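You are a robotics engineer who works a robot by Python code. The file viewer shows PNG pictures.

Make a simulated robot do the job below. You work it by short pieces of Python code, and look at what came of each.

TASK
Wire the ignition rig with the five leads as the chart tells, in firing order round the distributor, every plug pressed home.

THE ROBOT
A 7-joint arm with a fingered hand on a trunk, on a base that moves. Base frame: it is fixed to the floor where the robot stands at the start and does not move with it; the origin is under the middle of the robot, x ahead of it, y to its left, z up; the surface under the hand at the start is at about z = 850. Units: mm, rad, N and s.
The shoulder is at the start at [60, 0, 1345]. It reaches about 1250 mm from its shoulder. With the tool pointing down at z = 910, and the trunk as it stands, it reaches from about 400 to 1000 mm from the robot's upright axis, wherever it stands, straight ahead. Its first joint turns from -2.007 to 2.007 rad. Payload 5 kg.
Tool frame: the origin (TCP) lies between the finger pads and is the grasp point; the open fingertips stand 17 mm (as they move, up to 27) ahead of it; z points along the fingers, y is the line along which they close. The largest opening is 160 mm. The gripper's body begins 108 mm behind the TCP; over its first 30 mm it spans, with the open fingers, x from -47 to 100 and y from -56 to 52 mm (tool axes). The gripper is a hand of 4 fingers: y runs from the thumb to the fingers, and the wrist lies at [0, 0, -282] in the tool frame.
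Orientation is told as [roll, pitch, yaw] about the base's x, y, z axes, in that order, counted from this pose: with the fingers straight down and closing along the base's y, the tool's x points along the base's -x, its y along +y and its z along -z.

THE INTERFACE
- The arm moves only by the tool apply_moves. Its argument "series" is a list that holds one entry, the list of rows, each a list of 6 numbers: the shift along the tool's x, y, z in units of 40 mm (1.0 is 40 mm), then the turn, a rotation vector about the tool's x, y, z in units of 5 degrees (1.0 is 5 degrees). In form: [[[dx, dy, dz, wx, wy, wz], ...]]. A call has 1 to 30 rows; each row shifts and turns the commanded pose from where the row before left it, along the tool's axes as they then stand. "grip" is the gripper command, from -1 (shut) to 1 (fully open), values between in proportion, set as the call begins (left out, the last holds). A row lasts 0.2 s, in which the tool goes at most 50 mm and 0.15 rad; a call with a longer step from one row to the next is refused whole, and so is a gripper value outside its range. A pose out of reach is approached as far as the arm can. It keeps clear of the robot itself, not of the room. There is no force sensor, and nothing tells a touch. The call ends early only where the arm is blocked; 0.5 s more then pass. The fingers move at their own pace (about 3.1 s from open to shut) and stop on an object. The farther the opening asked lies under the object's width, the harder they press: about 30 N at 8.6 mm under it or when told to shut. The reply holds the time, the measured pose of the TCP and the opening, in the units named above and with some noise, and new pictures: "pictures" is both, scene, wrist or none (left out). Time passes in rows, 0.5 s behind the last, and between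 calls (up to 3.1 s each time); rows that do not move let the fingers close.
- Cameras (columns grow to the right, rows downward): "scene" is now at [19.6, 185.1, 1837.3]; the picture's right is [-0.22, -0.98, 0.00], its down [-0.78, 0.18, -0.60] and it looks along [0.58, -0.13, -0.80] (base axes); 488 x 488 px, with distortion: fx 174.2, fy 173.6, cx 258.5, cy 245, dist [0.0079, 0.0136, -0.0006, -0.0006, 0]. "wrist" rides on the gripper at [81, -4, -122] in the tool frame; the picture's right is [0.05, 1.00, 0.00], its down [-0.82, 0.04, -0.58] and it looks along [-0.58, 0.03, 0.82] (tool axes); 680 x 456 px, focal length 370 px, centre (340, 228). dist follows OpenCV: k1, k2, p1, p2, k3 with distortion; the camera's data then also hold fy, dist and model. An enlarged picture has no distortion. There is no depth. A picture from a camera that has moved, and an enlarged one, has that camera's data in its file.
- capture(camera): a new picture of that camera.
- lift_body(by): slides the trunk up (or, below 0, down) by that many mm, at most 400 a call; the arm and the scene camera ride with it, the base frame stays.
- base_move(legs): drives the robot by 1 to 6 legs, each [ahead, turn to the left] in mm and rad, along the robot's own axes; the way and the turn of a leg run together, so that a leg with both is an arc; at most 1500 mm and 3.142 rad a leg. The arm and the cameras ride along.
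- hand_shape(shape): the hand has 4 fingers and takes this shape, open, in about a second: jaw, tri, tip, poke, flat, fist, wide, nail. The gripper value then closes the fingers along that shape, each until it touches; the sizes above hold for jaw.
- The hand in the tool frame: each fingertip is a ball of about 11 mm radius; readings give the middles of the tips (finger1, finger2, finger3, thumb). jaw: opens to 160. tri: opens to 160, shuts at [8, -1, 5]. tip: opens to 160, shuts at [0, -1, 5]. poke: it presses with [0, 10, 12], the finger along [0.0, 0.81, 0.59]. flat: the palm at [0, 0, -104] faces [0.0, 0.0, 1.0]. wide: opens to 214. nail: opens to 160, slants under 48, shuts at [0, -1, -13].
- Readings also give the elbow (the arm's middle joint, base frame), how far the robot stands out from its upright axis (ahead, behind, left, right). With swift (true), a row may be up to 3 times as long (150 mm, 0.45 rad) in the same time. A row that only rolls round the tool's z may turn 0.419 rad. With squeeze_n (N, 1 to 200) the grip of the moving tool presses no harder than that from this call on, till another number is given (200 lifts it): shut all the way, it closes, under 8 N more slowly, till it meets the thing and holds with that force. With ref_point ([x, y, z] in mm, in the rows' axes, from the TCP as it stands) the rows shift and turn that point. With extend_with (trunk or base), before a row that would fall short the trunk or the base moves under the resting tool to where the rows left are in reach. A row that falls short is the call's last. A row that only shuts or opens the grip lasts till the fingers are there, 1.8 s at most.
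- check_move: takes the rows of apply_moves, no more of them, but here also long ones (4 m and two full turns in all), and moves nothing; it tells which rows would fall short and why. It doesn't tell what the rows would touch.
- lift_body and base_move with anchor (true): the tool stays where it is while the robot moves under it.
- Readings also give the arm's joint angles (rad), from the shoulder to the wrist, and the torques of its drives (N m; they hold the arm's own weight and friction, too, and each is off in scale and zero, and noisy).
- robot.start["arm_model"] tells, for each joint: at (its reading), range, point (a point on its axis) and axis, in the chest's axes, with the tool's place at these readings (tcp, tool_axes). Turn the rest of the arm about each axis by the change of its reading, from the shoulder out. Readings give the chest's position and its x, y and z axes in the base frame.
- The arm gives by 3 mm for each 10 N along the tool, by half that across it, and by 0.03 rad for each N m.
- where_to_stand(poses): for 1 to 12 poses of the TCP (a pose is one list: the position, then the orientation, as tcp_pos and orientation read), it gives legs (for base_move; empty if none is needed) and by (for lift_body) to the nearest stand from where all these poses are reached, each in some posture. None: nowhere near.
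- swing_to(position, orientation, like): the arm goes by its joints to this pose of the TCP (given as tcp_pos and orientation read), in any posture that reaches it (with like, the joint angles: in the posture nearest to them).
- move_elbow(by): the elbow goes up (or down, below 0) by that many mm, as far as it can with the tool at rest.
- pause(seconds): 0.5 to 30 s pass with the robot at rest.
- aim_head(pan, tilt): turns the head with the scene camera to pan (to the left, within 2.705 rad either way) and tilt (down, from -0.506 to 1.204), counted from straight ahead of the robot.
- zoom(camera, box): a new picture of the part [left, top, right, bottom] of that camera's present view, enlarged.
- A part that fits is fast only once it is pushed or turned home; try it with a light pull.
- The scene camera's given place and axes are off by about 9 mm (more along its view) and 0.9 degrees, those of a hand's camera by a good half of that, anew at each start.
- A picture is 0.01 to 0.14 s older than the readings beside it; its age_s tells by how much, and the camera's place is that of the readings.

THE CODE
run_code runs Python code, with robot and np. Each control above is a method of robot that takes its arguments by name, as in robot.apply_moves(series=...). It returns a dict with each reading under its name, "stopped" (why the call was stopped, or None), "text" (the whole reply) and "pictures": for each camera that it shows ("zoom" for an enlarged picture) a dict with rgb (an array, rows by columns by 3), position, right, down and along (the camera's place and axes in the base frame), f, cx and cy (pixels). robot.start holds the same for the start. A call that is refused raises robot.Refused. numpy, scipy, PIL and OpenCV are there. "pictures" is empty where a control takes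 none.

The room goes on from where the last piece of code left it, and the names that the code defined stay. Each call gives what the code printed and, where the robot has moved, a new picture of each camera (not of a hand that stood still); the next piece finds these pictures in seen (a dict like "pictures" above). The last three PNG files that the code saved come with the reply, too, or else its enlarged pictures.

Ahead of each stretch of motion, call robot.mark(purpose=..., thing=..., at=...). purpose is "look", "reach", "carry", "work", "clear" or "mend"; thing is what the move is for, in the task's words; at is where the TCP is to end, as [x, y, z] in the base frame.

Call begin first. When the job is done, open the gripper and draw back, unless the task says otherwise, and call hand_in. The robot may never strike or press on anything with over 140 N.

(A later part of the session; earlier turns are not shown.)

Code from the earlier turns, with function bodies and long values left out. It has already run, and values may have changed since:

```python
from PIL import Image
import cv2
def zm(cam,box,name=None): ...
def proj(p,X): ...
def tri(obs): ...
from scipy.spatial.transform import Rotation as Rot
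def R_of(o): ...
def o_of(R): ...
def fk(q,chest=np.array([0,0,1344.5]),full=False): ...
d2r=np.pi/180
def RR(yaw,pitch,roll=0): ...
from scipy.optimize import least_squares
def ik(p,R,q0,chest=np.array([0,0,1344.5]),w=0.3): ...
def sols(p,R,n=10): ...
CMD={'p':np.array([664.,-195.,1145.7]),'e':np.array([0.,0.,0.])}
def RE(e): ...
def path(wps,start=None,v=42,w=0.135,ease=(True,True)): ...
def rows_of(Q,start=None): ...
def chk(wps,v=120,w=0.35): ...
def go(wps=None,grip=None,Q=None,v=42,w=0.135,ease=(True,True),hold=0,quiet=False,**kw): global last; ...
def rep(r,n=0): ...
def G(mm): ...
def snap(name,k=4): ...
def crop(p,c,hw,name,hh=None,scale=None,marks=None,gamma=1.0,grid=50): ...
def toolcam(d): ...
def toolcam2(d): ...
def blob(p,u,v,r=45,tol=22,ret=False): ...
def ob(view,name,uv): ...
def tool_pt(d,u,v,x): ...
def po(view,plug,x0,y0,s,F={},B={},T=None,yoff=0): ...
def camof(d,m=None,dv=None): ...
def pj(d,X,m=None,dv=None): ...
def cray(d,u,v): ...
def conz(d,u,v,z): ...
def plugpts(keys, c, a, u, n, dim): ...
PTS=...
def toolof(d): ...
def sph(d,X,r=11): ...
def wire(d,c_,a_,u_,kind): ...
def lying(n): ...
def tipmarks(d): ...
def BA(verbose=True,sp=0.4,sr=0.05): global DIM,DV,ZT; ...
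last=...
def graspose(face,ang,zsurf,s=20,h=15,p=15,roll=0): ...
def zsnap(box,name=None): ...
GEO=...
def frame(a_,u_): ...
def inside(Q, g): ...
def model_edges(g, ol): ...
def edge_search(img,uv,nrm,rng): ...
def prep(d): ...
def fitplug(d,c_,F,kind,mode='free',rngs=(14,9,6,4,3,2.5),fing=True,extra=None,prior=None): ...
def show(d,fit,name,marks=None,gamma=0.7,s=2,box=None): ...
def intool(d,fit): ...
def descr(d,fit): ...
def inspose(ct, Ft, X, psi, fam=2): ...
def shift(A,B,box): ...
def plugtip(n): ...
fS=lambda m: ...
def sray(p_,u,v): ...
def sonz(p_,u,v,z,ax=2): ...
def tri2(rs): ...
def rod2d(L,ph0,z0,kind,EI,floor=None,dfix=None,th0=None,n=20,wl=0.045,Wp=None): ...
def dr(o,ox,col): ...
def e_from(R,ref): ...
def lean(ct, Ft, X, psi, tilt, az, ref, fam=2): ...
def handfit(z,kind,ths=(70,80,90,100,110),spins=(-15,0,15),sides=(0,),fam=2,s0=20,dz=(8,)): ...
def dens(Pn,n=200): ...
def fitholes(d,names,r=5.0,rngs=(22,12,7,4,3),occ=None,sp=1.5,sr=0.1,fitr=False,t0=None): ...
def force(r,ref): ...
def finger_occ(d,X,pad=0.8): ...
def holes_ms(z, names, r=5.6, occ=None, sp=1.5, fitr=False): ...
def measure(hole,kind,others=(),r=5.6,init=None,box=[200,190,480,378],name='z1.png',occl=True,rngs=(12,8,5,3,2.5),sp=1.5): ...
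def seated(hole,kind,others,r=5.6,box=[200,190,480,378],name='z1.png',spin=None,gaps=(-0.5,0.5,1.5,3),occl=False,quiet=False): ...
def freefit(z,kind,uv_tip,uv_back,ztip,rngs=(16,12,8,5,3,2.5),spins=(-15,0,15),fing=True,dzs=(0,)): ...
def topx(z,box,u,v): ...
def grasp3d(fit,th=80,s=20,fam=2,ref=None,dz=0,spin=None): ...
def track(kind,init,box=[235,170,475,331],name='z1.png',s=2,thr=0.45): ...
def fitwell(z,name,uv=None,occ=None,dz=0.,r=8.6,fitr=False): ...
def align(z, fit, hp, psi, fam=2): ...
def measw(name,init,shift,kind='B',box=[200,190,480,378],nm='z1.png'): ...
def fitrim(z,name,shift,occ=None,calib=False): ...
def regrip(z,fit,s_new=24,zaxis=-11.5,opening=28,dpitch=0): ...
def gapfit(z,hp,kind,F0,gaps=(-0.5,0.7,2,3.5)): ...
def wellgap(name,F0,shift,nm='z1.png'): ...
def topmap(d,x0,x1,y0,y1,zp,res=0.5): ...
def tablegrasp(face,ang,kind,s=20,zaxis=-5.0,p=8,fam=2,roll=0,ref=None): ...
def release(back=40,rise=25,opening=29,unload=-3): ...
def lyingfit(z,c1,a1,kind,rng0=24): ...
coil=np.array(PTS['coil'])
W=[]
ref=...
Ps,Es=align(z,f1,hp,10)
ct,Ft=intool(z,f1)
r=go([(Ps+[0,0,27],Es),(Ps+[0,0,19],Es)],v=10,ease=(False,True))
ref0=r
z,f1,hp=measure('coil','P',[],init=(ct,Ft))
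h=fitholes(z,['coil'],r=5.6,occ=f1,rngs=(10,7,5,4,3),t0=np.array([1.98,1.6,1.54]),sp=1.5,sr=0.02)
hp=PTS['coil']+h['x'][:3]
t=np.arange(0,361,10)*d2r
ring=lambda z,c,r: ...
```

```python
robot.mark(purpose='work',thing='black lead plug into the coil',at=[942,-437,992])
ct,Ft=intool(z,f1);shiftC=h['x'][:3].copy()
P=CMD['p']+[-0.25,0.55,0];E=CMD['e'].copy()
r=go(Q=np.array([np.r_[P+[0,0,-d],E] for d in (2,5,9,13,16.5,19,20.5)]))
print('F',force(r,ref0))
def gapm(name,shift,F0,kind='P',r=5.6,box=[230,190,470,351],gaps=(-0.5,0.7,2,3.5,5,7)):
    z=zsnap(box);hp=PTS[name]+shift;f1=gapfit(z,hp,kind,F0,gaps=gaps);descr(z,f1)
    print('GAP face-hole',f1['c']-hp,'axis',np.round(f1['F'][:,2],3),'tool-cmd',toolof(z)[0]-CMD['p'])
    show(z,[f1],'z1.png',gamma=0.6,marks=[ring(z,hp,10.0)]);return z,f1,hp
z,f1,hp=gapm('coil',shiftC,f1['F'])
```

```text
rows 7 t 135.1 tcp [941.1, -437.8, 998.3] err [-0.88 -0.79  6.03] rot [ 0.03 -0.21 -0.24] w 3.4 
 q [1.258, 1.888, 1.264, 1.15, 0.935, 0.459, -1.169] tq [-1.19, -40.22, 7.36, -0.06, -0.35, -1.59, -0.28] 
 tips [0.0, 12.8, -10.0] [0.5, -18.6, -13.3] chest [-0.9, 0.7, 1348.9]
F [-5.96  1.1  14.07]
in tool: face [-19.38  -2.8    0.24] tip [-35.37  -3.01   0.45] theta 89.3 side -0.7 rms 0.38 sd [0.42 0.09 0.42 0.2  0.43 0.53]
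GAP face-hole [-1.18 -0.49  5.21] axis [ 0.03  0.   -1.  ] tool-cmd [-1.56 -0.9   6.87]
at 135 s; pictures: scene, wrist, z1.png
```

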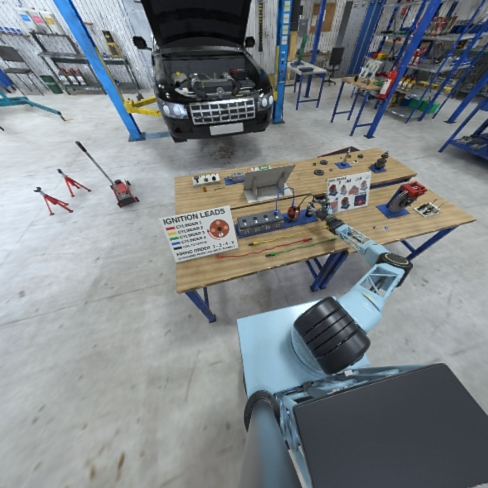

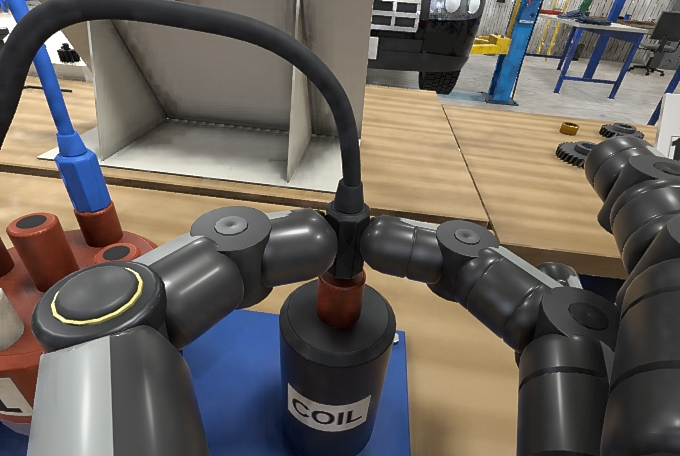

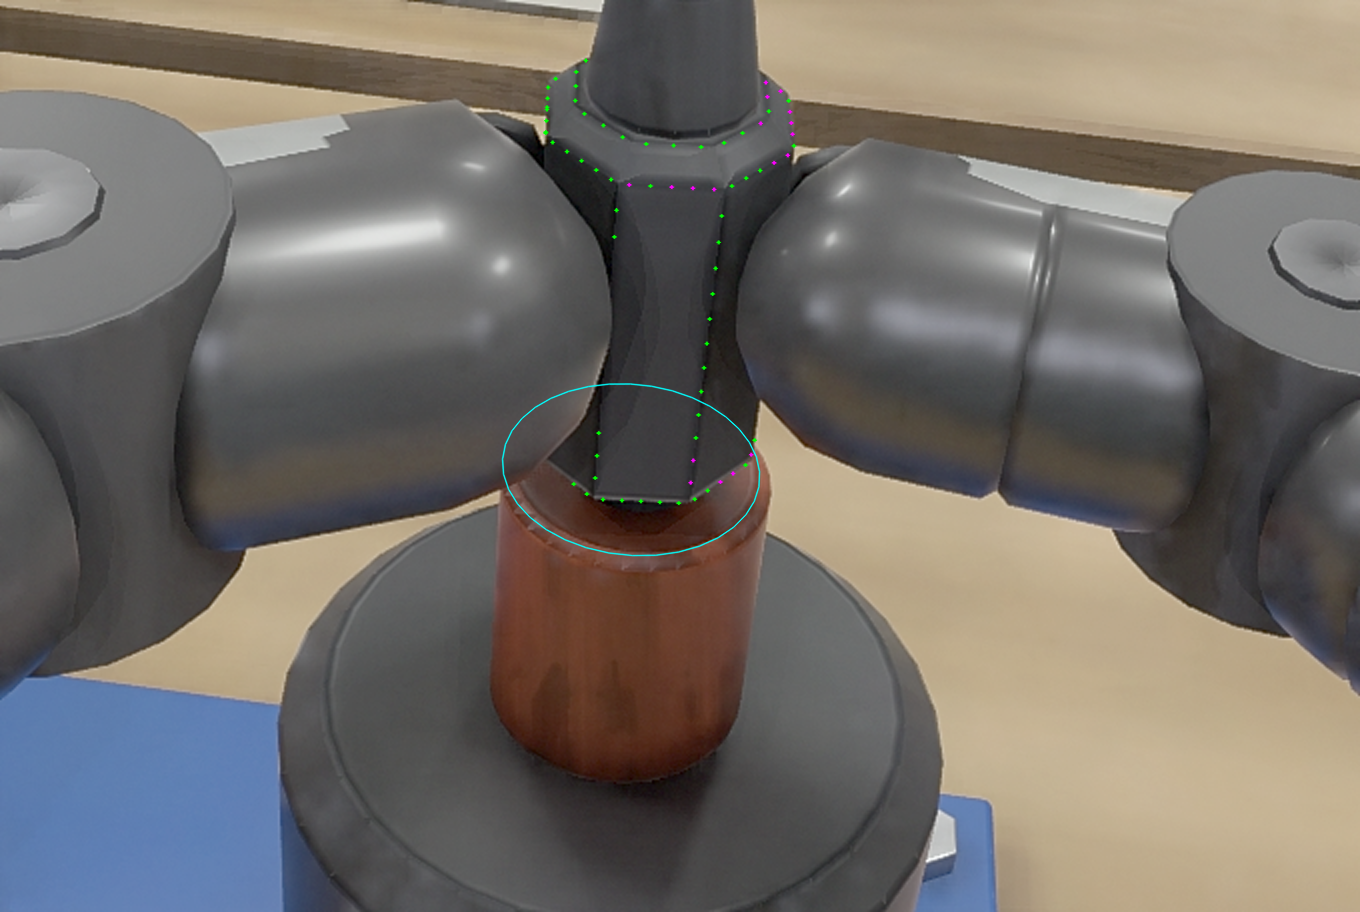

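```python
P=CMD['p'].copy();E=CMD['e'].copy()
r=go(Q=np.array([np.r_[P+d,E] for d in np.array([(1,0.5,0),(2,0.8,-1.5),(2.5,1,-3.5),(2.8,1,-5)])]),grip=-1,squeeze_n=200)
print('F',force(r,ref0))
z,f1,hp=gapm('coil',shiftC,f1['F'])
```

```text
rows 4 t 136.3 tcp [943.7, -439.6, 992.8] err [-1.08 -3.59  5.53] rot [ 0.02 -0.07 -0.25] w 3.4 
 q [1.248, 1.892, 1.26, 1.133, 0.934, 0.464, -1.166] tq [-4.14, -41.62, 8.34, 1.78, -0.39, -0.79, -0.18] 
 tips [-0.2, 11.7, -11.8] [0.0, -18.8, -13.0] chest [-1.1, 0.6, 1348.8]
F [-7.99 -1.06 12.  ]
in tool: face [-17.51  -3.88  -1.89] tip [-33.5   -4.14  -2.48] theta 92.1 side -0.9 rms 0.49 sd [0.11 0.15 0.15 0.31 0.37 0.69]
GAP face-hole [ 0.04 -0.11  1.31] axis [-0.02 -0.   -1.  ] tool-cmd [-0.8  -2.24  6.15]
at 136 s; pictures: scene, wrist, z1.png
```

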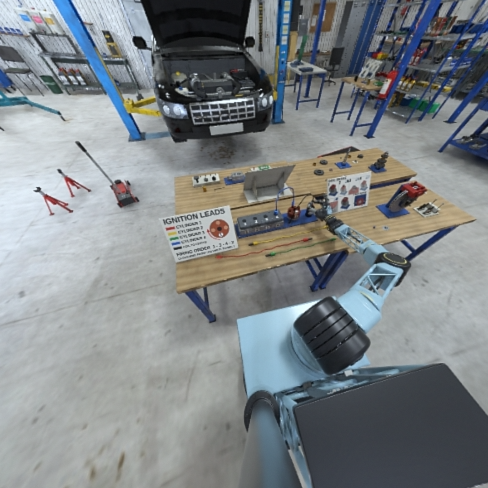

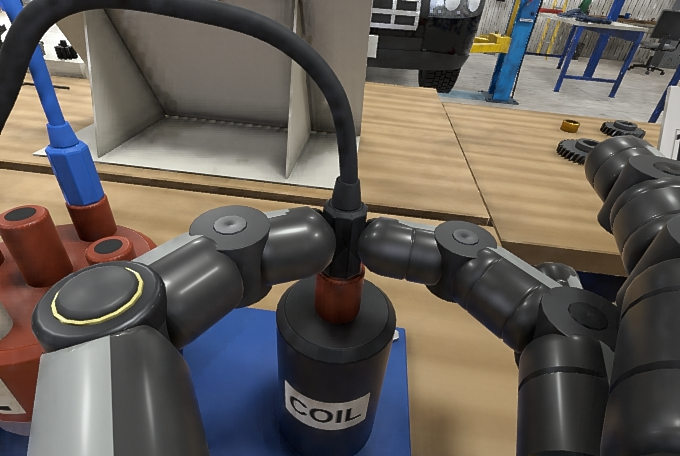

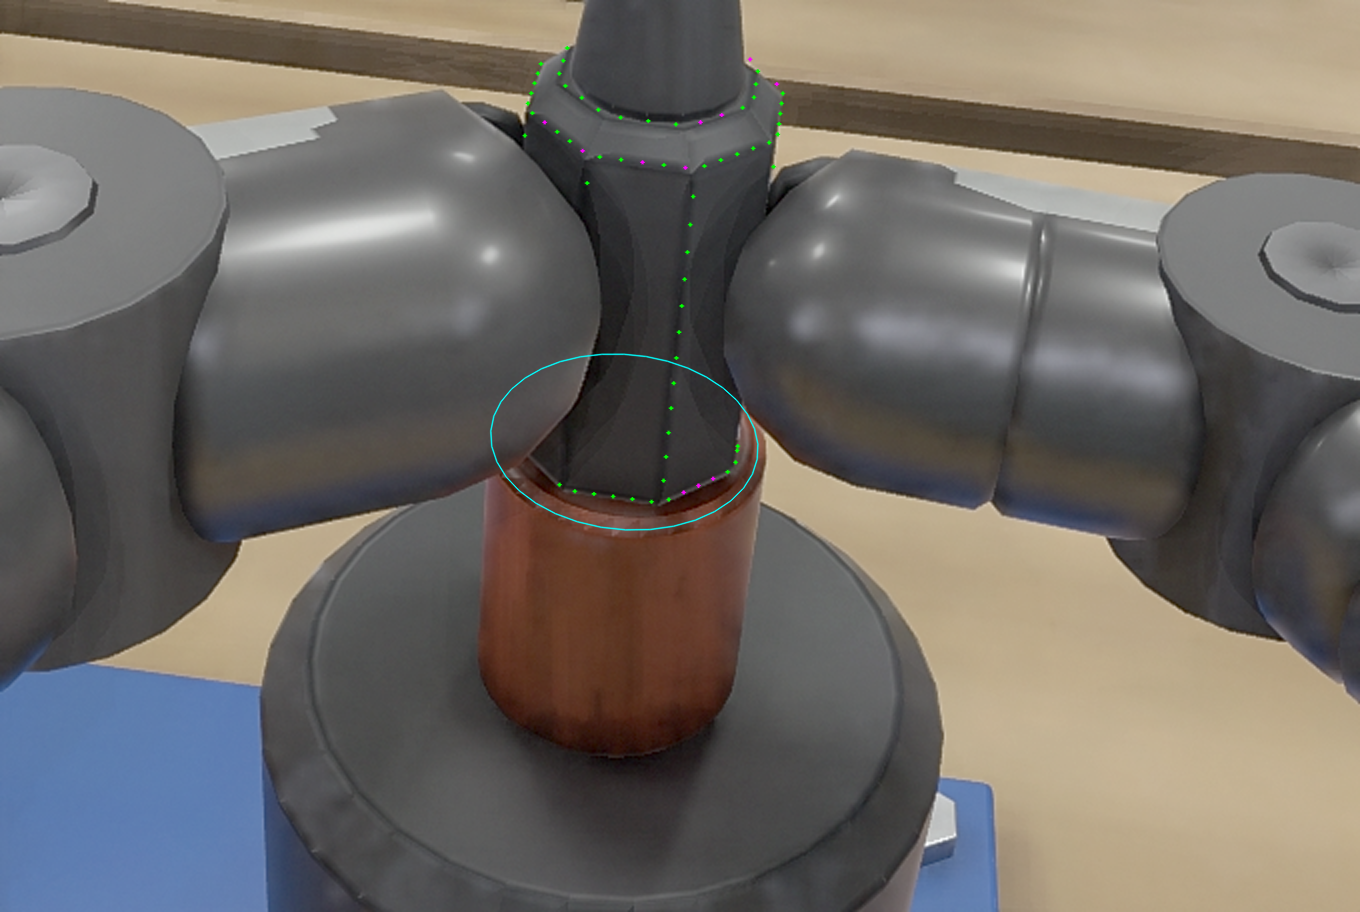

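```python
Pn=regrip(z,f1,s_new=23,opening=23)
ref1=last
P=CMD['p'].copy();E=CMD['e'].copy()
r=go(Q=np.array([np.r_[P+[0,0,d],E] for d in (0,0,0,-2,-4.5,-7,-8.5,-9.5,-9.5)]),grip=-1,squeeze_n=200)
print('F',force(r,ref1))
z,f1,hp=gapm('coil',shiftC,f1['F'])
```

```text
rows 5 t 137.8 tcp [954.4, -433.2, 999.4] err [-0.38 -0.28  0.68] rot [ 0.16  0.26 -0.25] w 24.6 
 q [1.23, 1.887, 1.271, 1.126, 0.937, 0.45, -1.162] tq [0.16, -49.97, 13.56, 2.22, 0.2, 2.2, -0.36] 
 tips [0.7, 22.5, -11.8] [-0.1, -24.9, -14.1] chest [-0.7, -0.7, 1349.7]
rows 9 t 140.5 tcp [955.7, -434.7, 999.4] err [ 0.92 -1.78 10.18] rot [ 0.08  0.1  -0.36] w 11.1 
 q [1.225, 1.888, 1.269, 1.117, 0.935, 0.456, -1.159] tq [0.77, -35.5, 3.34, -0.85, -0.59, -3.75, -0.29] 
 tips [0.3, 15.1, -12.3] [0.7, -17.7, -14.6] chest [-2.0, 1.1, 1349.2]
F [-5.1   2.15 20.22]
in tool: face [-24.42  -0.53 -13.03] tip [-40.41  -0.51 -13.57] theta 91.9 side 0.1 rms 0.38 sd [0.1  0.07 0.14 0.32 0.3  0.57]
GAP face-hole [-0.02  0.64 -0.09] axis [-0.02 -0.02 -1.  ] tool-cmd [-0.54  0.65  9.81]
at 141 s; pictures: scene, wrist, z1.png
```

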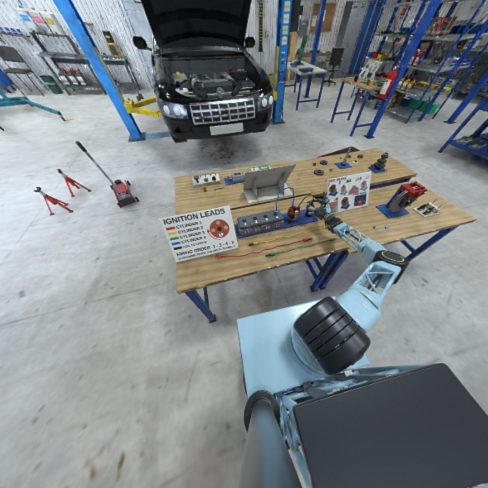

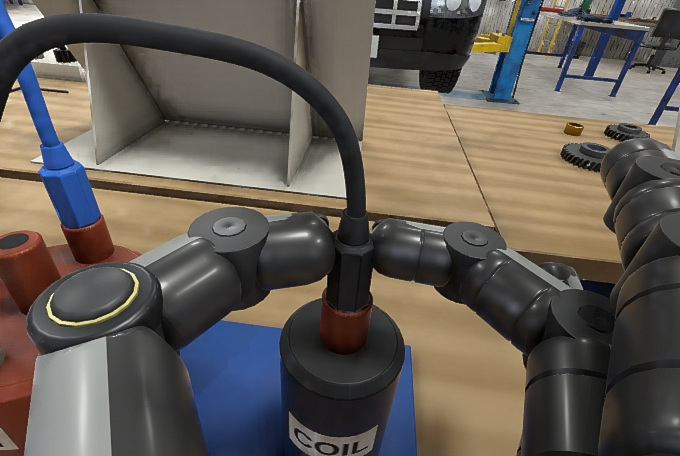

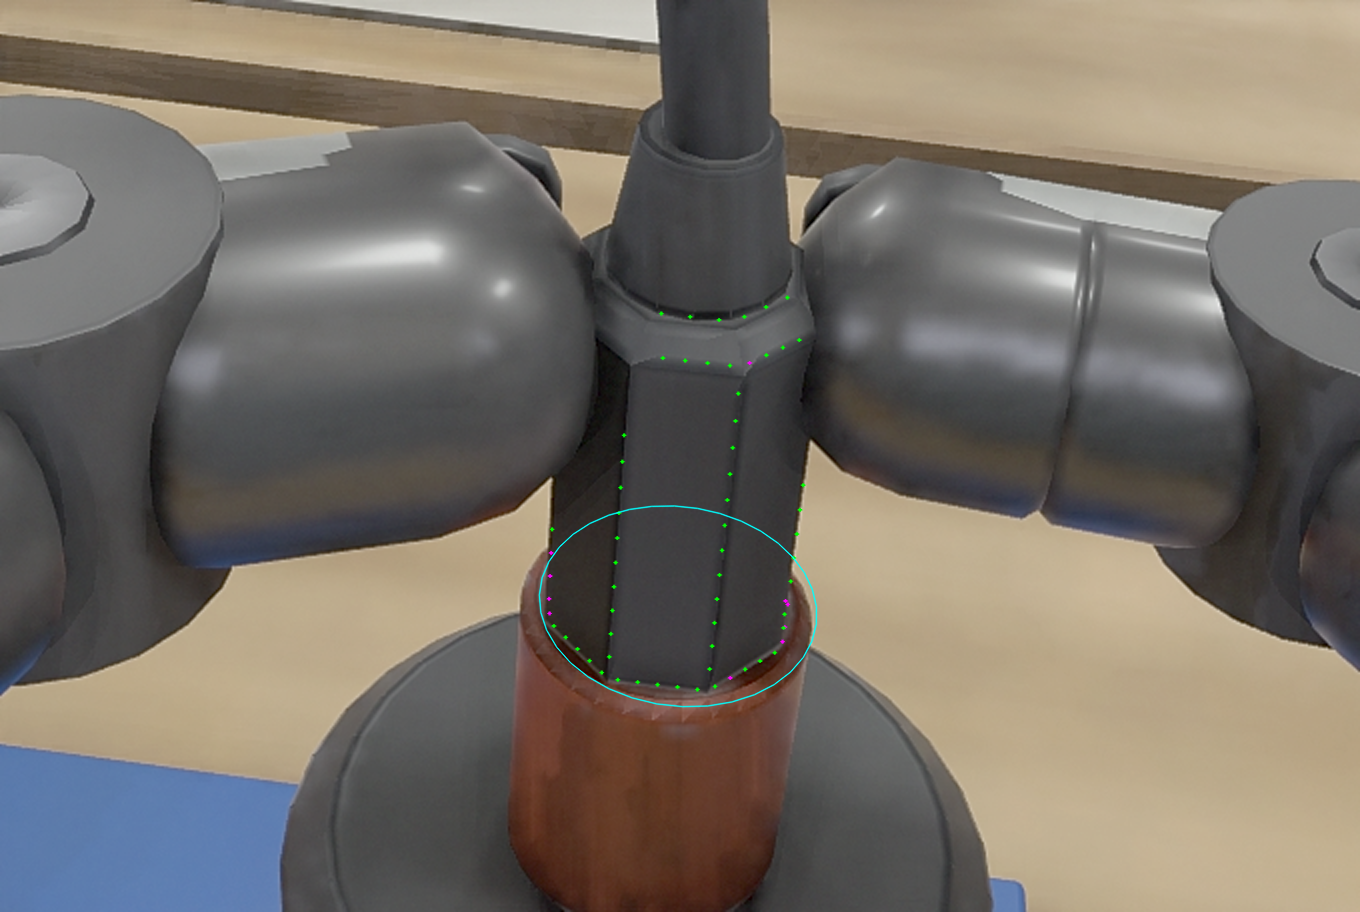

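```python
z2=zsnap([290,275,403,351]);show(z2,None,'z2.png',gamma=0.5,s=2)
z3=zsnap([30,170,143,246+0]);show(z3,None,'z3.png',gamma=0.6,s=1)
```

```text
at 141 s; pictures: z2.png, z3.png
```

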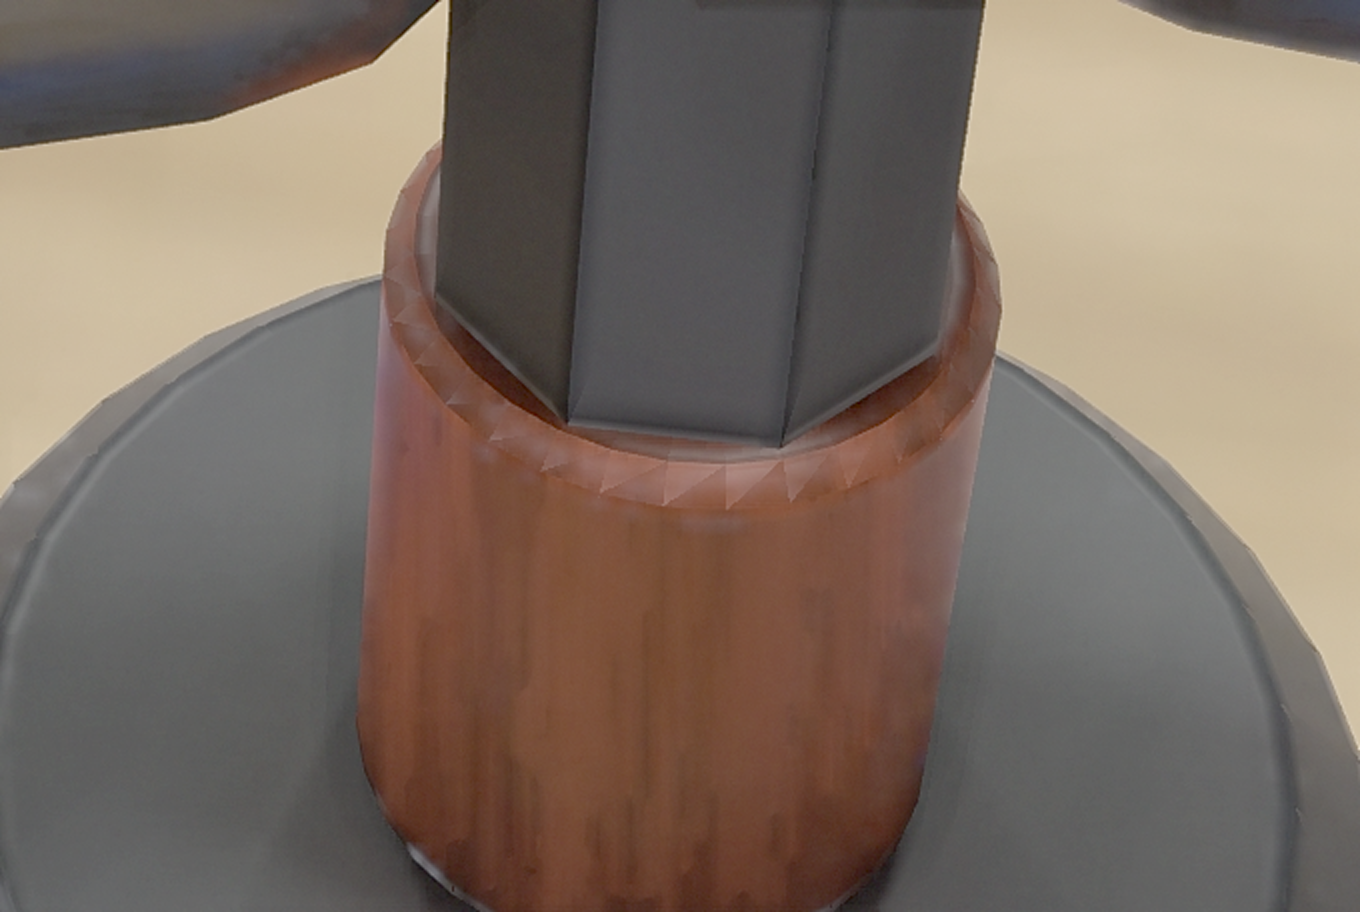

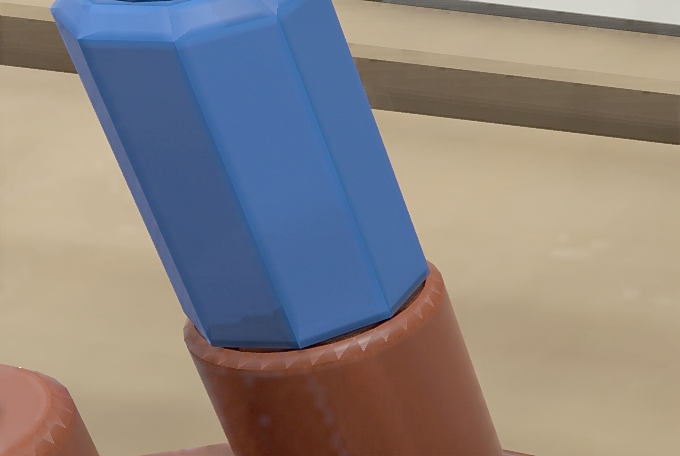

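```python
P=CMD['p'].copy();E=CMD['e'].copy()
r=go(Q=np.array([np.r_[P+[0,0,d],E] for d in (5,10,13,14)]))
print('F',force(r,ref1))
z,f1,hp=gapm('coil',shiftC,f1['F'])
z2=zsnap([290,275,403,351]);show(z2,None,'z2.png',gamma=0.5,s=1)
zm('scene',[265,185,335,255],'s.png')
```

```text
rows 4 t 141.8 tcp [953.8, -433.5, 999.9] err [-0.98 -0.58 -3.32] rot [ 0.12  0.07 -0.36] w 11.8 
 q [1.232, 1.888, 1.276, 1.127, 0.937, 0.449, -1.166] tq [1.51, -57.12, 17.99, 2.5, 0.5, 5.01, -0.3] 
 tips [0.3, 15.1, -12.3] [-0.5, -18.9, -15.8] chest [1.9, -0.0, 1348.9]
F [ 4.28  0.16 -9.46]
in tool: face [-24.38  -0.88 -14.68] tip [-40.37  -1.02 -15.13] theta 91.6 side -0.5 rms 0.54 sd [0.32 0.05 0.39 0.2  0.39 0.67]
GAP face-hole [-1.38  0.01  1.87] axis [-0.01 -0.01 -1.  ] tool-cmd [-0.22 -0.03 -2.23]
at 142 s; pictures: scene, wrist, z1.png, z2.png, s.png
```

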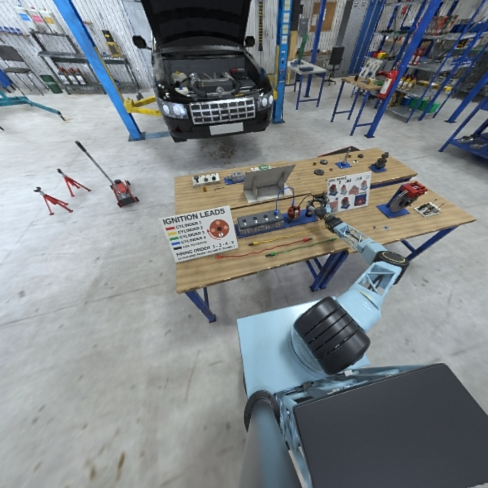

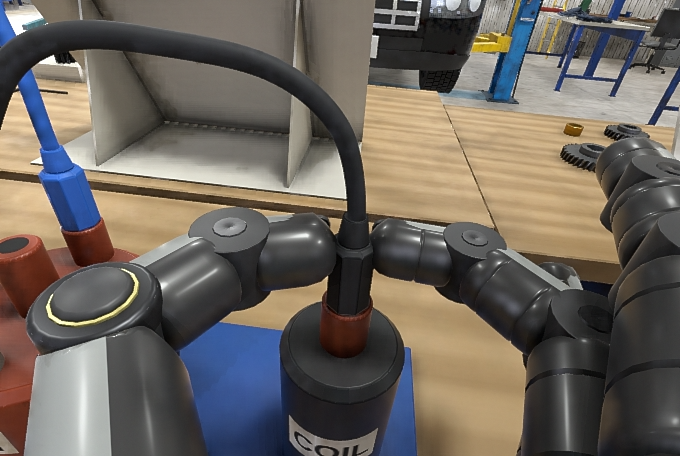

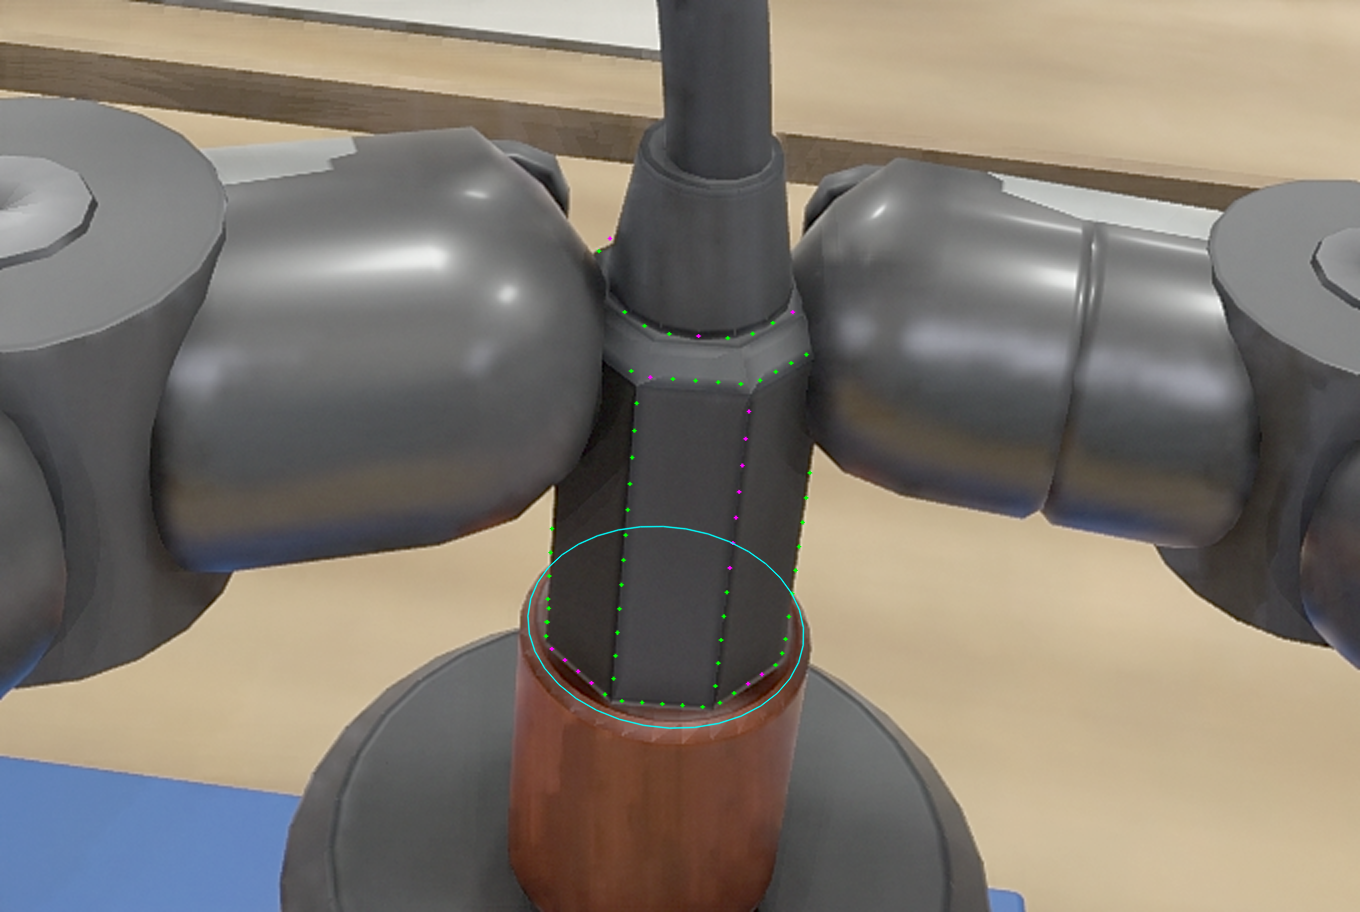

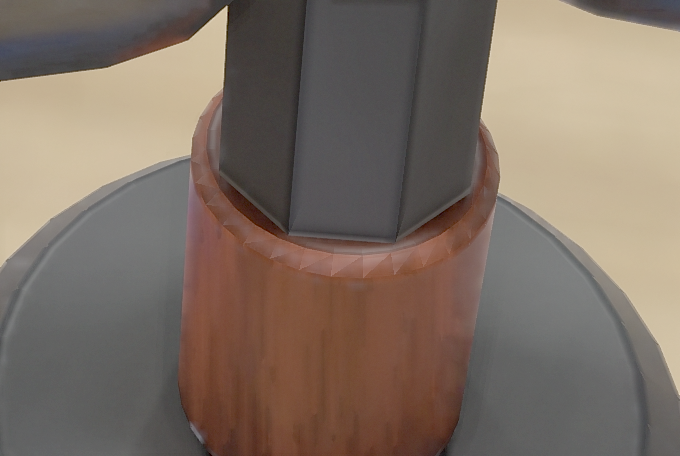

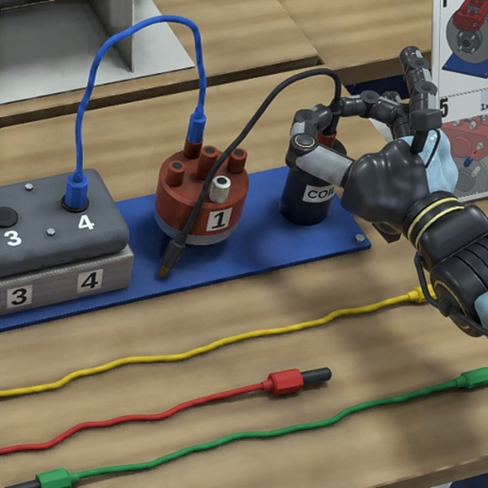

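```python
S1=zm('scene',[278,190,328,240],'s.png')
a=cv2.resize(S1['rgb'],None,fx=2,fy=2,interpolation=cv2.INTER_CUBIC);Image.fromarray((255*(a/255.)**0.7).astype(np.uint8)).save('s.png')
Wp=robot.capture(camera='wrist')['pictures']['wrist']
```

```text
at 142 s; pictures: s.png
```

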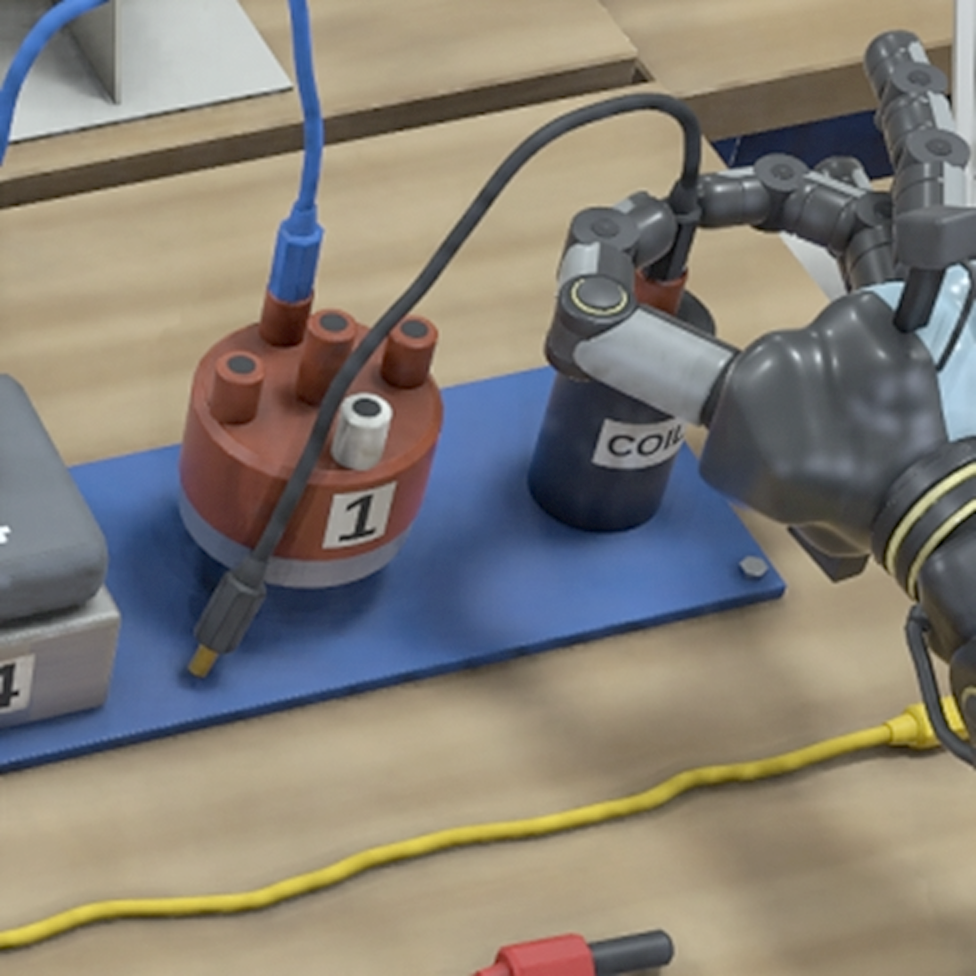

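```python
for zt in (858,870,885,900):
    T=sonz(S1,197/2,673/2,zt)
    o,x=sray(S1,243/2,575/2);b_=x@(T-o);disc=b_*b_-((T-o)@(T-o)-45**2)
    print(zt,T,[o+x*t for t in ([b_-np.sqrt(disc),b_+np.sqrt(disc)] if disc>0 else [b_])])
# cord by two views
Wd=dict(Wp);Wd.update(tcp=np.array(last['tcp_pos']),ori=np.array(last['orientation']))
cw=[(354,200),(350,150),(325,100),(280,70),(220,50),(150,38),(80,34),(35,48),(8,75)]
cs=np.array([(690,165),(690,125),(670,103),(630,101),(580,116),(535,143),(495,190),(455,245),(410,300),(365,350),(335,395),(305,465),(275,530),(258,560)])/2
tt=np.linspace(0,len(cs)-1,400);csd=np.c_[np.interp(tt,np.arange(len(cs)),cs[:,0]),np.interp(tt,np.arange(len(cs)),cs[:,1])]
for u,v in cw:
    res=[tri2([cray(Wd,u,v),sray(S1,*q)]) for q in csd];i=np.argmin([r_[1][0] for r_ in res]);print((u,v),res[i],csd[i]*2)
```

```text
858 [ 876.71 -240.72  858.  ] [array([ 887.93, -258.16,  897.94]), array([ 907.02, -267.92,  877.14])]
870 [ 866.27 -235.52  870.  ] [array([ 876.35, -252.25,  910.54]), array([ 897.21, -262.91,  887.82])]
885 [ 853.22 -229.03  885.  ] [array([ 862.  , -244.91,  926.18]), array([ 884.84, -256.59,  901.3 ])]
900 [ 840.17 -222.54  900.  ] [array([ 847.73, -237.62,  941.72]), array([ 872.38, -250.22,  914.87])]
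(354, 200) (array([1028.65, -425.83,  971.32]), [0.1, 0.1]) [544.47 137.32]
(350, 150) (array([ 937.63, -431.03, 1040.93]), [0.0, 0.0]) [690.   133.72]
(325, 100) (array([ 941.42, -421.89, 1053.5 ]), [0.2, 0.2]) [670.9  103.99]
(280, 70) (array([ 924.59, -413.95, 1064.31]), [0.0, 0.0]) [676.77 110.44]
(220, 50) (array([ 904.69, -408.64, 1071.06]), [0.0, 0.0]) [690.   131.12]
(150, 38) (array([ 892.98, -402.68, 1074.02]), [0.0, 0.0]) [690.   146.75]
(80, 34) (array([ 920.59, -365.95, 1068.37]), [0.0, 0.0]) [560.6  127.64]
(35, 48) (array([ 917.8 , -354.96, 1064.68]), [0.1, 0.1]) [532.99 145.36]
(8, 75) (array([ 914.64, -347.91, 1058.6 ]), [0.1, 0.1]) [514.75 166.79]
at 142 s; pictures: none, as the robot has not moved
```

```python
p,R=toolof(Wd)
def ontool(u,v,x):
    o,d=cray(Wd,u,v);o=R.T@(o-p);d=R.T@d;return o+d*(x-o[0])/d[0]
for nm,uv,x in [('thumb distal',(227,227),13),('thumb mid',(93,296),16),('thumb link edge out',(33,450),13),('thumb link in',(203,450),13),('f2 distal',(475,236),11),('f2 mid',(595,315),11),('f2 base',(565,450),11)]:
    print(nm,ontool(*uv,x))
print(last['fingertips'],last['grip_width'])
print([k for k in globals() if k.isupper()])
```

```text
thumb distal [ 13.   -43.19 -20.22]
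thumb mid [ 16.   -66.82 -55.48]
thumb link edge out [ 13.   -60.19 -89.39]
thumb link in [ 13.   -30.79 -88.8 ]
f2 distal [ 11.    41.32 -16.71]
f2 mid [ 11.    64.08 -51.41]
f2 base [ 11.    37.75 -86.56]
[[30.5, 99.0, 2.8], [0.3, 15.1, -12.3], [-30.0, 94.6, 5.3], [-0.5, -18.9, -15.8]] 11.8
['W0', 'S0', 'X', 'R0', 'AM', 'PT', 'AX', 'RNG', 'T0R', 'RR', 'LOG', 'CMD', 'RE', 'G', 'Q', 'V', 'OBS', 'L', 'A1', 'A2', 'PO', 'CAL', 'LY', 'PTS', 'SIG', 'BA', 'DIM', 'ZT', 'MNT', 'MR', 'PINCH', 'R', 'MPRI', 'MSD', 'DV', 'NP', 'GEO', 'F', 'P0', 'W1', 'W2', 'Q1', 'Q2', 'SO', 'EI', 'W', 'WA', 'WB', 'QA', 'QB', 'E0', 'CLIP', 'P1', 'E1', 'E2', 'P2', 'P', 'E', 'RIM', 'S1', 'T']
at 142 s; pictures: none, as the robot has not moved
```

```python
def handpts(op=25,press=False):
    d=(op-11)/2
    ch=[([(0,-19-d,-14),(0,-43-d*0.85,-21-d*0.3),(0,-67-d*0.4,-56),(0,-40,-102)],[13,15,17,17],'th'),
        ([(0,15+d,-12),(0,41+d*0.85,-17-d*0.3),(0,64+d*0.4,-52),(0,45,-100)],[11,12,13,13],'f2')]
    for sx in (-30,30):
        ch.append(([(sx,97,4),(sx,88,-22),(sx,70,-60),(sx,45,-100)] if press else [(sx,125,-15),(sx,108,-36),(sx,81,-68),(sx,45,-100)],[11,12,13,13],'sp%d'%sx))
    ch+= [([(0,0,-140),(0,0,-170),(0,0,-290),(0,0,-400)],[55,50,48,55],'palm'),([(81,-25,-125),(81,20,-125)],[22,22],'cam'),([(-25,35,-120),(25,35,-120)],[25,25],'knuck')]
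    Pp=[];Rr=[];Nn=[]
    for pts,rs,nm in ch:
        pts=np.array(pts,float)
        for i in range(len(pts)-1):
            for f in np.linspace(0,1,6): Pp.append(pts[i]*(1-f)+pts[i+1]*f);Rr.append(rs[i]*(1-f)+rs[i+1]*f);Nn.append(nm+str(i))
    return np.array(Pp),np.array(Rr),Nn
RIGA=np.arctan2(PTS['w4'][0]-PTS['w1'][0],PTS['w1'][1]-PTS['w4'][1])
def sd_box(X,c,h,ang):
    q=(X-c)@Rot.from_euler('z',ang).as_matrix();q=np.abs(q)-h;return np.linalg.norm(np.maximum(q,0),axis=1)+np.minimum(q.max(1),0)
def sd_cyl(X,c,r,z1,z0=800):
    q=np.c_[np.linalg.norm(X[:,:2]-np.array(c)[:2],axis=1)-r,np.maximum(X[:,2]-z1,z0-X[:,2])];return np.linalg.norm(np.maximum(q,0),axis=1)+np.minimum(q.max(1),0)
PLUGGED={'far':'P','w4':'B','coil':'P'}
def envd(X,skip=()):
    wc=(np.array(PTS['w1'])+np.array(PTS['w4']))/2
    D={'bench':X[:,2]-ZT,'plate':sd_box(X,np.array([925,-172,850.]),np.array([76,322,8.]),RIGA),
       'engine':sd_box(X,np.r_[wc[:2],850],np.array([47,166,95.]),RIGA),'block':sd_box(X,np.r_[wc[:2],850],np.array([52,171,60.]),RIGA),
       'dist':sd_cyl(X,PTS['centre'],53,945),'coilb':sd_cyl(X,PTS['coil'],32,951)}
    for n in ('near','right','centre','left','far','coil'): D[n]=sd_cyl(X,PTS[n],11,PTS[n][2])
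    for n,k in PLUGGED.items():
        if n in skip: continue
        D['plug_'+n]=np.minimum(sd_cyl(X,PTS[n],GEO[k]['Rc'],PTS[n][2]+28),sd_cyl(X,PTS[n],5,PTS[n][2]+70))
    a0=np.array([745,175,850.]);u_=np.array([160,8,254.]);L_=np.linalg.norm(u_);u_/=L_;v_=np.array([-0.057,1,0]);v_-=u_*(u_@v_);v_/=np.linalg.norm(v_);n_=np.cross(u_,v_)
    q=np.abs((X-a0-u_*L_/2-v_*205)@np.c_[u_,v_,n_])-[L_/2,205,3];D['chart']=np.minimum(np.linalg.norm(np.maximum(q,0),axis=1)+np.minimum(q.max(1),0),sd_box(X,np.array([830,385,850.]),np.array([95,205,4.]),RIGA))
    return D
def clear(p,e,op=25,press=False,skip=(),n=1):
    Pp,Rr,Nn=handpts(op,press);X=p+Pp@RE(e).T;D=envd(X,skip);res=[]
    for k,d in D.items(): i=np.argmin(d-Rr);res.append((round(float((d-Rr)[i]),1),k,Nn[i]))
    res.sort();return res[0] if n==1 else res[:n]
def graspR(c,a,psi,th,side=0,s=20,zax=-5,fam=2,ref=None):
    # approach heading psi, angle th to the plug's axis, closing line off square by side
    f=lambda al:np.array([np.cos(psi*d2r)*np.cos(al),np.sin(psi*d2r)*np.cos(al),-np.sin(al)])
    al=least_squares(lambda x:f(x[0])@a-np.cos(th*d2r),[0.3]).x[0];zt=f(al);xt=a-zt*(zt@a);xt/=np.linalg.norm(xt);xt*=(-1 if fam==2 else 1)
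    R=np.c_[xt,np.cross(zt,xt),zt]@Rot.from_euler('z',side*d2r).as_matrix()
    return c-a*s-R@np.array([0,-2.3,zax]),e_from(R,CMD['e'] if ref is None else ref)
T=np.array([876.7,-240.7,858.]);a=T-np.array([887.9,-258.2,897.9]);a/=np.linalg.norm(a);c=T-16*a
for psi in (-50,-40,-30,-20,-10,0):
    for th in (70,80):
        for side in (0,-15,15):
            p_,e_=graspR(c,a,psi,th,side,s=22);print(psi,th,side,np.round(e_),clear(p_,e_,25,n=3))
```

```text
-50 70 0 [-233.   43.   -2.] [(-23.4, 'engine', 'th2'), (-5.3, 'block', 'th1'), (2.3, 'dist', 'th0')]
-50 70 -15 [-222.   42.    8.] [(-32.4, 'engine', 'th2'), (-15.9, 'block', 'th1'), (5.7, 'plug_w4', 'th1')]
-50 70 15 [-244.   41.  -12.] [(-10.8, 'engine', 'th2'), (-8.9, 'bench', 'sp-300'), (-2.3, 'dist', 'th0')]
-50 80 0 [-232.   53.   -3.] [(-29.8, 'engine', 'th2'), (-10.4, 'block', 'th1'), (3.6, 'dist', 'th0')]
-50 80 -15 [-223.   52.    9.] [(-36.3, 'engine', 'th2'), (-21.0, 'block', 'th1'), (4.1, 'plug_w4', 'th1')]
-50 80 15 [-241.   51.  -15.] [(-18.3, 'engine', 'th2'), (-18.0, 'bench', 'sp-300'), (-0.3, 'dist', 'th0')]
-40 70 0 [-226.   43.   -6.] [(-24.2, 'engine', 'th1'), (-4.6, 'block', 'th1'), (4.6, 'bench', 'sp-300')]
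-40 70 -15 [-215.   43.    4.] [(-33.2, 'engine', 'th1'), (-15.7, 'block', 'th1'), (4.5, 'dist', 'f20')]
-40 70 15 [-237.   41.  -16.] [(-15.8, 'bench', 'sp-300'), (-11.8, 'engine', 'th1'), (0.0, 'dist', 'th0')]
-40 80 0 [-225.   53.   -6.] [(-29.4, 'engine', 'th1'), (-9.1, 'block', 'th1'), (-1.7, 'bench', 'sp-300')]
-40 80 -15 [-216.   53.    6.] [(-33.7, 'engine', 'th1'), (-20.0, 'block', 'th1'), (5.5, 'dist', 'f20')]
-40 80 15 [-234.   51.  -18.] [(-25.7, 'bench', 'sp-300'), (-18.7, 'engine', 'th1'), (2.3, 'dist', 'th0')]
-30 70 0 [-219.   44.   -9.] [(-23.3, 'engine', 'th1'), (-3.8, 'block', 'th1'), (-3.1, 'bench', 'sp-300')]
-30 70 -15 [-209.   45.    1.] [(-27.0, 'engine', 'th1'), (-13.2, 'block', 'th1'), (2.1, 'dist', 'f20')]
-30 70 15 [-231.   41.  -19.] [(-23.1, 'bench', 'sp-300'), (-10.7, 'engine', 'th1'), (2.3, 'dist', 'th0')]
-30 80 0 [-217.   54.  -10.] [(-29.1, 'engine', 'th1'), (-10.1, 'bench', 'sp-300'), (-7.4, 'block', 'th1')]
-30 80 -15 [-209.   55.    2.] [(-23.7, 'engine', 'th1'), (-18.1, 'block', 'th1'), (2.8, 'dist', 'f20')]
-30 80 15 [-227.   52.  -22.] [(-33.5, 'bench', 'sp-300'), (-15.5, 'engine', 'th1'), (4.7, 'dist', 'th0')]
-20 70 0 [-212.   45.  -13.] [(-20.6, 'engine', 'th1'), (-11.0, 'bench', 'sp-300'), (-2.9, 'block', 'th1')]
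-20 70 -15 [-202.   47.   -2.] [(-19.9, 'engine', 'th1'), (-13.1, 'block', 'th1'), (-0.6, 'dist', 'f20')]
-20 70 15 [-224.   42.  -23.] [(-30.5, 'bench', 'sp-300'), (-8.6, 'engine', 'th1'), (4.5, 'dist', 'th0')]
-20 80 0 [-209.   56.  -14.] [(-19.4, 'engine', 'th1'), (-18.6, 'bench', 'sp-300'), (-6.2, 'block', 'th1')]
-20 80 -15 [-201.   57.   -1.] [(-15.9, 'block', 'th1'), (-15.9, 'engine', 'th1'), (-0.2, 'dist', 'f20')]
-20 80 15 [-218.   53.  -26.] [(-41.4, 'bench', 'sp-300'), (-13.3, 'engine', 'th1'), (6.4, 'dist', 'f20')]
-10 70 0 [-204.   47.  -16.] [(-19.0, 'bench', 'sp-300'), (-16.1, 'engine', 'th1'), (-1.3, 'block', 'th1')]
-10 70 -15 [-194.   49.   -5.] [(-12.0, 'engine', 'th1'), (-11.9, 'block', 'th1'), (-3.7, 'dist', 'f20')]
-10 70 15 [-216.   43.  -27.] [(-38.2, 'bench', 'sp-300'), (-7.1, 'engine', 'th1'), (4.6, 'dist', 'f20')]
-10 80 0 [-200.   58.  -17.] [(-26.8, 'bench', 'sp-300'), (-11.0, 'engine', 'th1'), (-4.3, 'block', 'th1')]
-10 80 -15 [-193.   60.   -4.] [(-13.5, 'block', 'th1'), (-8.4, 'engine', 'th1'), (-3.6, 'dist', 'f20')]
-10 80 15 [-209.   55.  -30.] [(-49.1, 'bench', 'sp-300'), (-10.0, 'engine', 'th1'), (3.0, 'dist', 'f20')]
0 70 0 [-195.   50.  -19.] [(-26.8, 'bench', 'sp-300'), (-6.3, 'engine', 'th1'), (-3.0, 'dist', 'f20')]
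0 70 -15 [-186.   52.   -7.] [(-9.2, 'block', 'th1'), (-7.1, 'dist', 'f20'), (-3.4, 'bench', 'sp-300')]
0 70 15 [-207.   45.  -30.] [(-45.9, 'bench', 'sp-300'), (-3.6, 'engine', 'th1'), (1.2, 'dist', 'f20')]
0 80 0 [-191.   61.  -21.] [(-34.6, 'bench', 'sp-300'), (-4.1, 'dist', 'f20'), (-1.9, 'block', 'th1')]
0 80 -15 [-184.   63.   -7.] [(-7.9, 'bench', 'sp-300'), (-7.4, 'block', 'th1'), (-7.3, 'dist', 'f20')]
0 80 15 [-199.   58.  -34.] [(-56.5, 'bench', 'sp-300'), (-3.2, 'plate', 'sp300'), (-0.7, 'dist', 'f20')]
at 142 s; pictures: none, as the robot has not moved
```

```python
c0=np.array(PTS['coil'])+[1.3,2,0];T=np.array([876.7,-240.7,858.]);nrm=np.cross(T-c0,[0,0,1.]);nrm/=np.linalg.norm(nrm)
CB=[]
for q in cs:
    o,x=sray(S1,*q);X=o+x*((c0-o)@nrm)/(x@nrm);CB.append(X)
CB=np.array(CB);print(np.round(CB));print('len',np.linalg.norm(np.diff(CB,axis=0),axis=1).sum())
def dense(C_,st=4):
    s=np.r_[0,np.cumsum(np.linalg.norm(np.diff(C_,axis=0),axis=1))];t=np.arange(0,s[-1],st);return np.c_[[np.interp(t,s,C_[:,k]) for k in range(3)]].T
def cordclear(p,e,C_,op=25,press=False,r=3.5):
    Pp,Rr,Nn=handpts(op,press);X=p+Pp@RE(e).T;D=np.linalg.norm(X[:,None]-dense(C_)[None],axis=2).min(1)-Rr-r;i=np.argmin(D);return round(float(D[i]),1),Nn[i]
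Cd=dense(CB,2)
for zz in (1020,1005):
  X=Cd[len(Cd)//3:][np.argmin(np.abs(Cd[len(Cd)//3:,2]-zz))]
  for psi in (-15,-30):
    for pit in (75,62):
        e_=np.array([-180+psi,pit,0.]);p_=X-RE(e_)@np.array([0,-2.3,-18]);print(np.round(X),psi,pit,clear(p_,e_,36,n=2),cordclear(p_,e_,CB,36))
```

```text
[[ 943. -438. 1021.]
 [ 940. -432. 1043.]
 [ 936. -418. 1059.]
 [ 929. -396. 1069.]
 [ 921. -373. 1072.]
 [ 914. -353. 1069.]
 [ 910. -339. 1054.]
 [ 905. -326. 1035.]
 [ 900. -310. 1017.]
 [ 894. -293. 1001.]
 [ 891. -283.  984.]
 [ 888. -275.  952.]
 [ 885. -267.  923.]
 [ 883. -261.  910.]]
len 305.8541365703171
[ 901. -313. 1020.] -15 75 [(27.0, 'centre', 'th0'), (38.1, 'near', 'th0')] (7.6, 'th0')
[ 901. -313. 1020.] -15 62 [(26.3, 'centre', 'th0'), (37.2, 'near', 'th0')] (7.1, 'th0')
[ 901. -313. 1020.] -30 75 [(25.3, 'centre', 'th0'), (32.0, 'plug_far', 'th0')] (10.1, 'th0')
[ 901. -313. 1020.] -30 62 [(24.5, 'centre', 'th0'), (32.1, 'plug_far', 'th0')] (9.8, 'th0')
[ 896. -297. 1005.] -15 75 [(21.9, 'centre', 'th0'), (24.7, 'left', 'th0')] (8.5, 'f20')
[ 896. -297. 1005.] -15 62 [(21.6, 'centre', 'th0'), (24.1, 'left', 'th0')] (8.5, 'th0')
[ 896. -297. 1005.] -30 75 [(16.9, 'centre', 'th0'), (22.8, 'left', 'th0')] (10.6, 'th0')
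[ 896. -297. 1005.] -30 62 [(16.4, 'centre', 'th0'), (22.6, 'left', 'th0')] (10.3, 'th0')
at 142 s; pictures: none, as the robot has not moved
```

```python
Xc=np.array([896,-297,1005.]);ec=np.array([-205,68,0.]);pc=Xc-RE(ec)@np.array([0,-2.3,-18])
P=CMD['p'].copy();E=CMD['e'].copy();zt=RE(E)[:,2]
st={'p':P+[0,0,-4],'e':E}
W=[(P-zt*14+[0,0,-2],E),(P-zt*60+[0,0,8],E+[-4,-4,0]),(np.array([858,-385,1020.]),np.array([-188,78,0.])),(pc-RE(ec)[:,2]*68,ec)]
Q=np.vstack([[np.r_[st['p'],E]],path(W,start=st,v=34)])
for q in Q: print(np.round(q),clear(q[:3],q[3:],34,skip=('coil',)),cordclear(q[:3],q[3:],CB,34))
print(robot.check_move(series=[rows_of(Q)])['text'])
```

```text
[ 955. -433.  999. -170.   91.    1.] (17.4, 'coil', 'f20') (17.4, 'f20')
[ 945. -435. 1000. -170.   91.    1.] (18.9, 'coil', 'f20') (17.9, 'f20')
[ 924. -439. 1004. -171.   90.    1.] (29.0, 'coil', 'f20') (27.4, 'f20')
[ 896. -443. 1010. -174.   87.    1.] (52.9, 'coil', 'th0') (51.1, 'f20')
[ 874. -426. 1016. -179.   83.    0.] (69.8, 'coil', 'f20') (56.9, 'th0')
[ 861. -400. 1019. -185.   80.    0.] (65.9, 'near', 'th0') (47.7, 'th0')
[ 857. -370. 1021. -191.   76.    0.] (57.9, 'near', 'th0') (38.8, 'th0')
[ 855. -341. 1022. -196.   73.    0.] (55.1, 'near', 'th0') (33.7, 'th0')
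[ 853. -311. 1023. -201.   70.    0.] (57.8, 'near', 'th0') (36.1, 'th0')
[ 853. -290. 1024. -204.   69.    0.] (64.9, 'near', 'th0') (44.8, 'th0')
[ 853. -279. 1024. -205.   68.    0.] (69.1, 'near', 'f20') (50.8, 'th0')
would fall short: row 8, 9, 10, 11 (row 8: joint 5 at its end (1 is at the shoulder); short by 6.0 mm and 0.017 rad; another posture of the arm reaches the last pose; with extend_with the robot looks for a place from which the rows are in reach)
fingertips at the last pose, as now bent (base frame): [[824.0, -376.0, 1051.0], [836.0, -289.0, 1029.0], [807.0, -362.0, 995.0], [847.0, -257.0, 1030.0]]
at 142 s; pictures: scene, wrist
```

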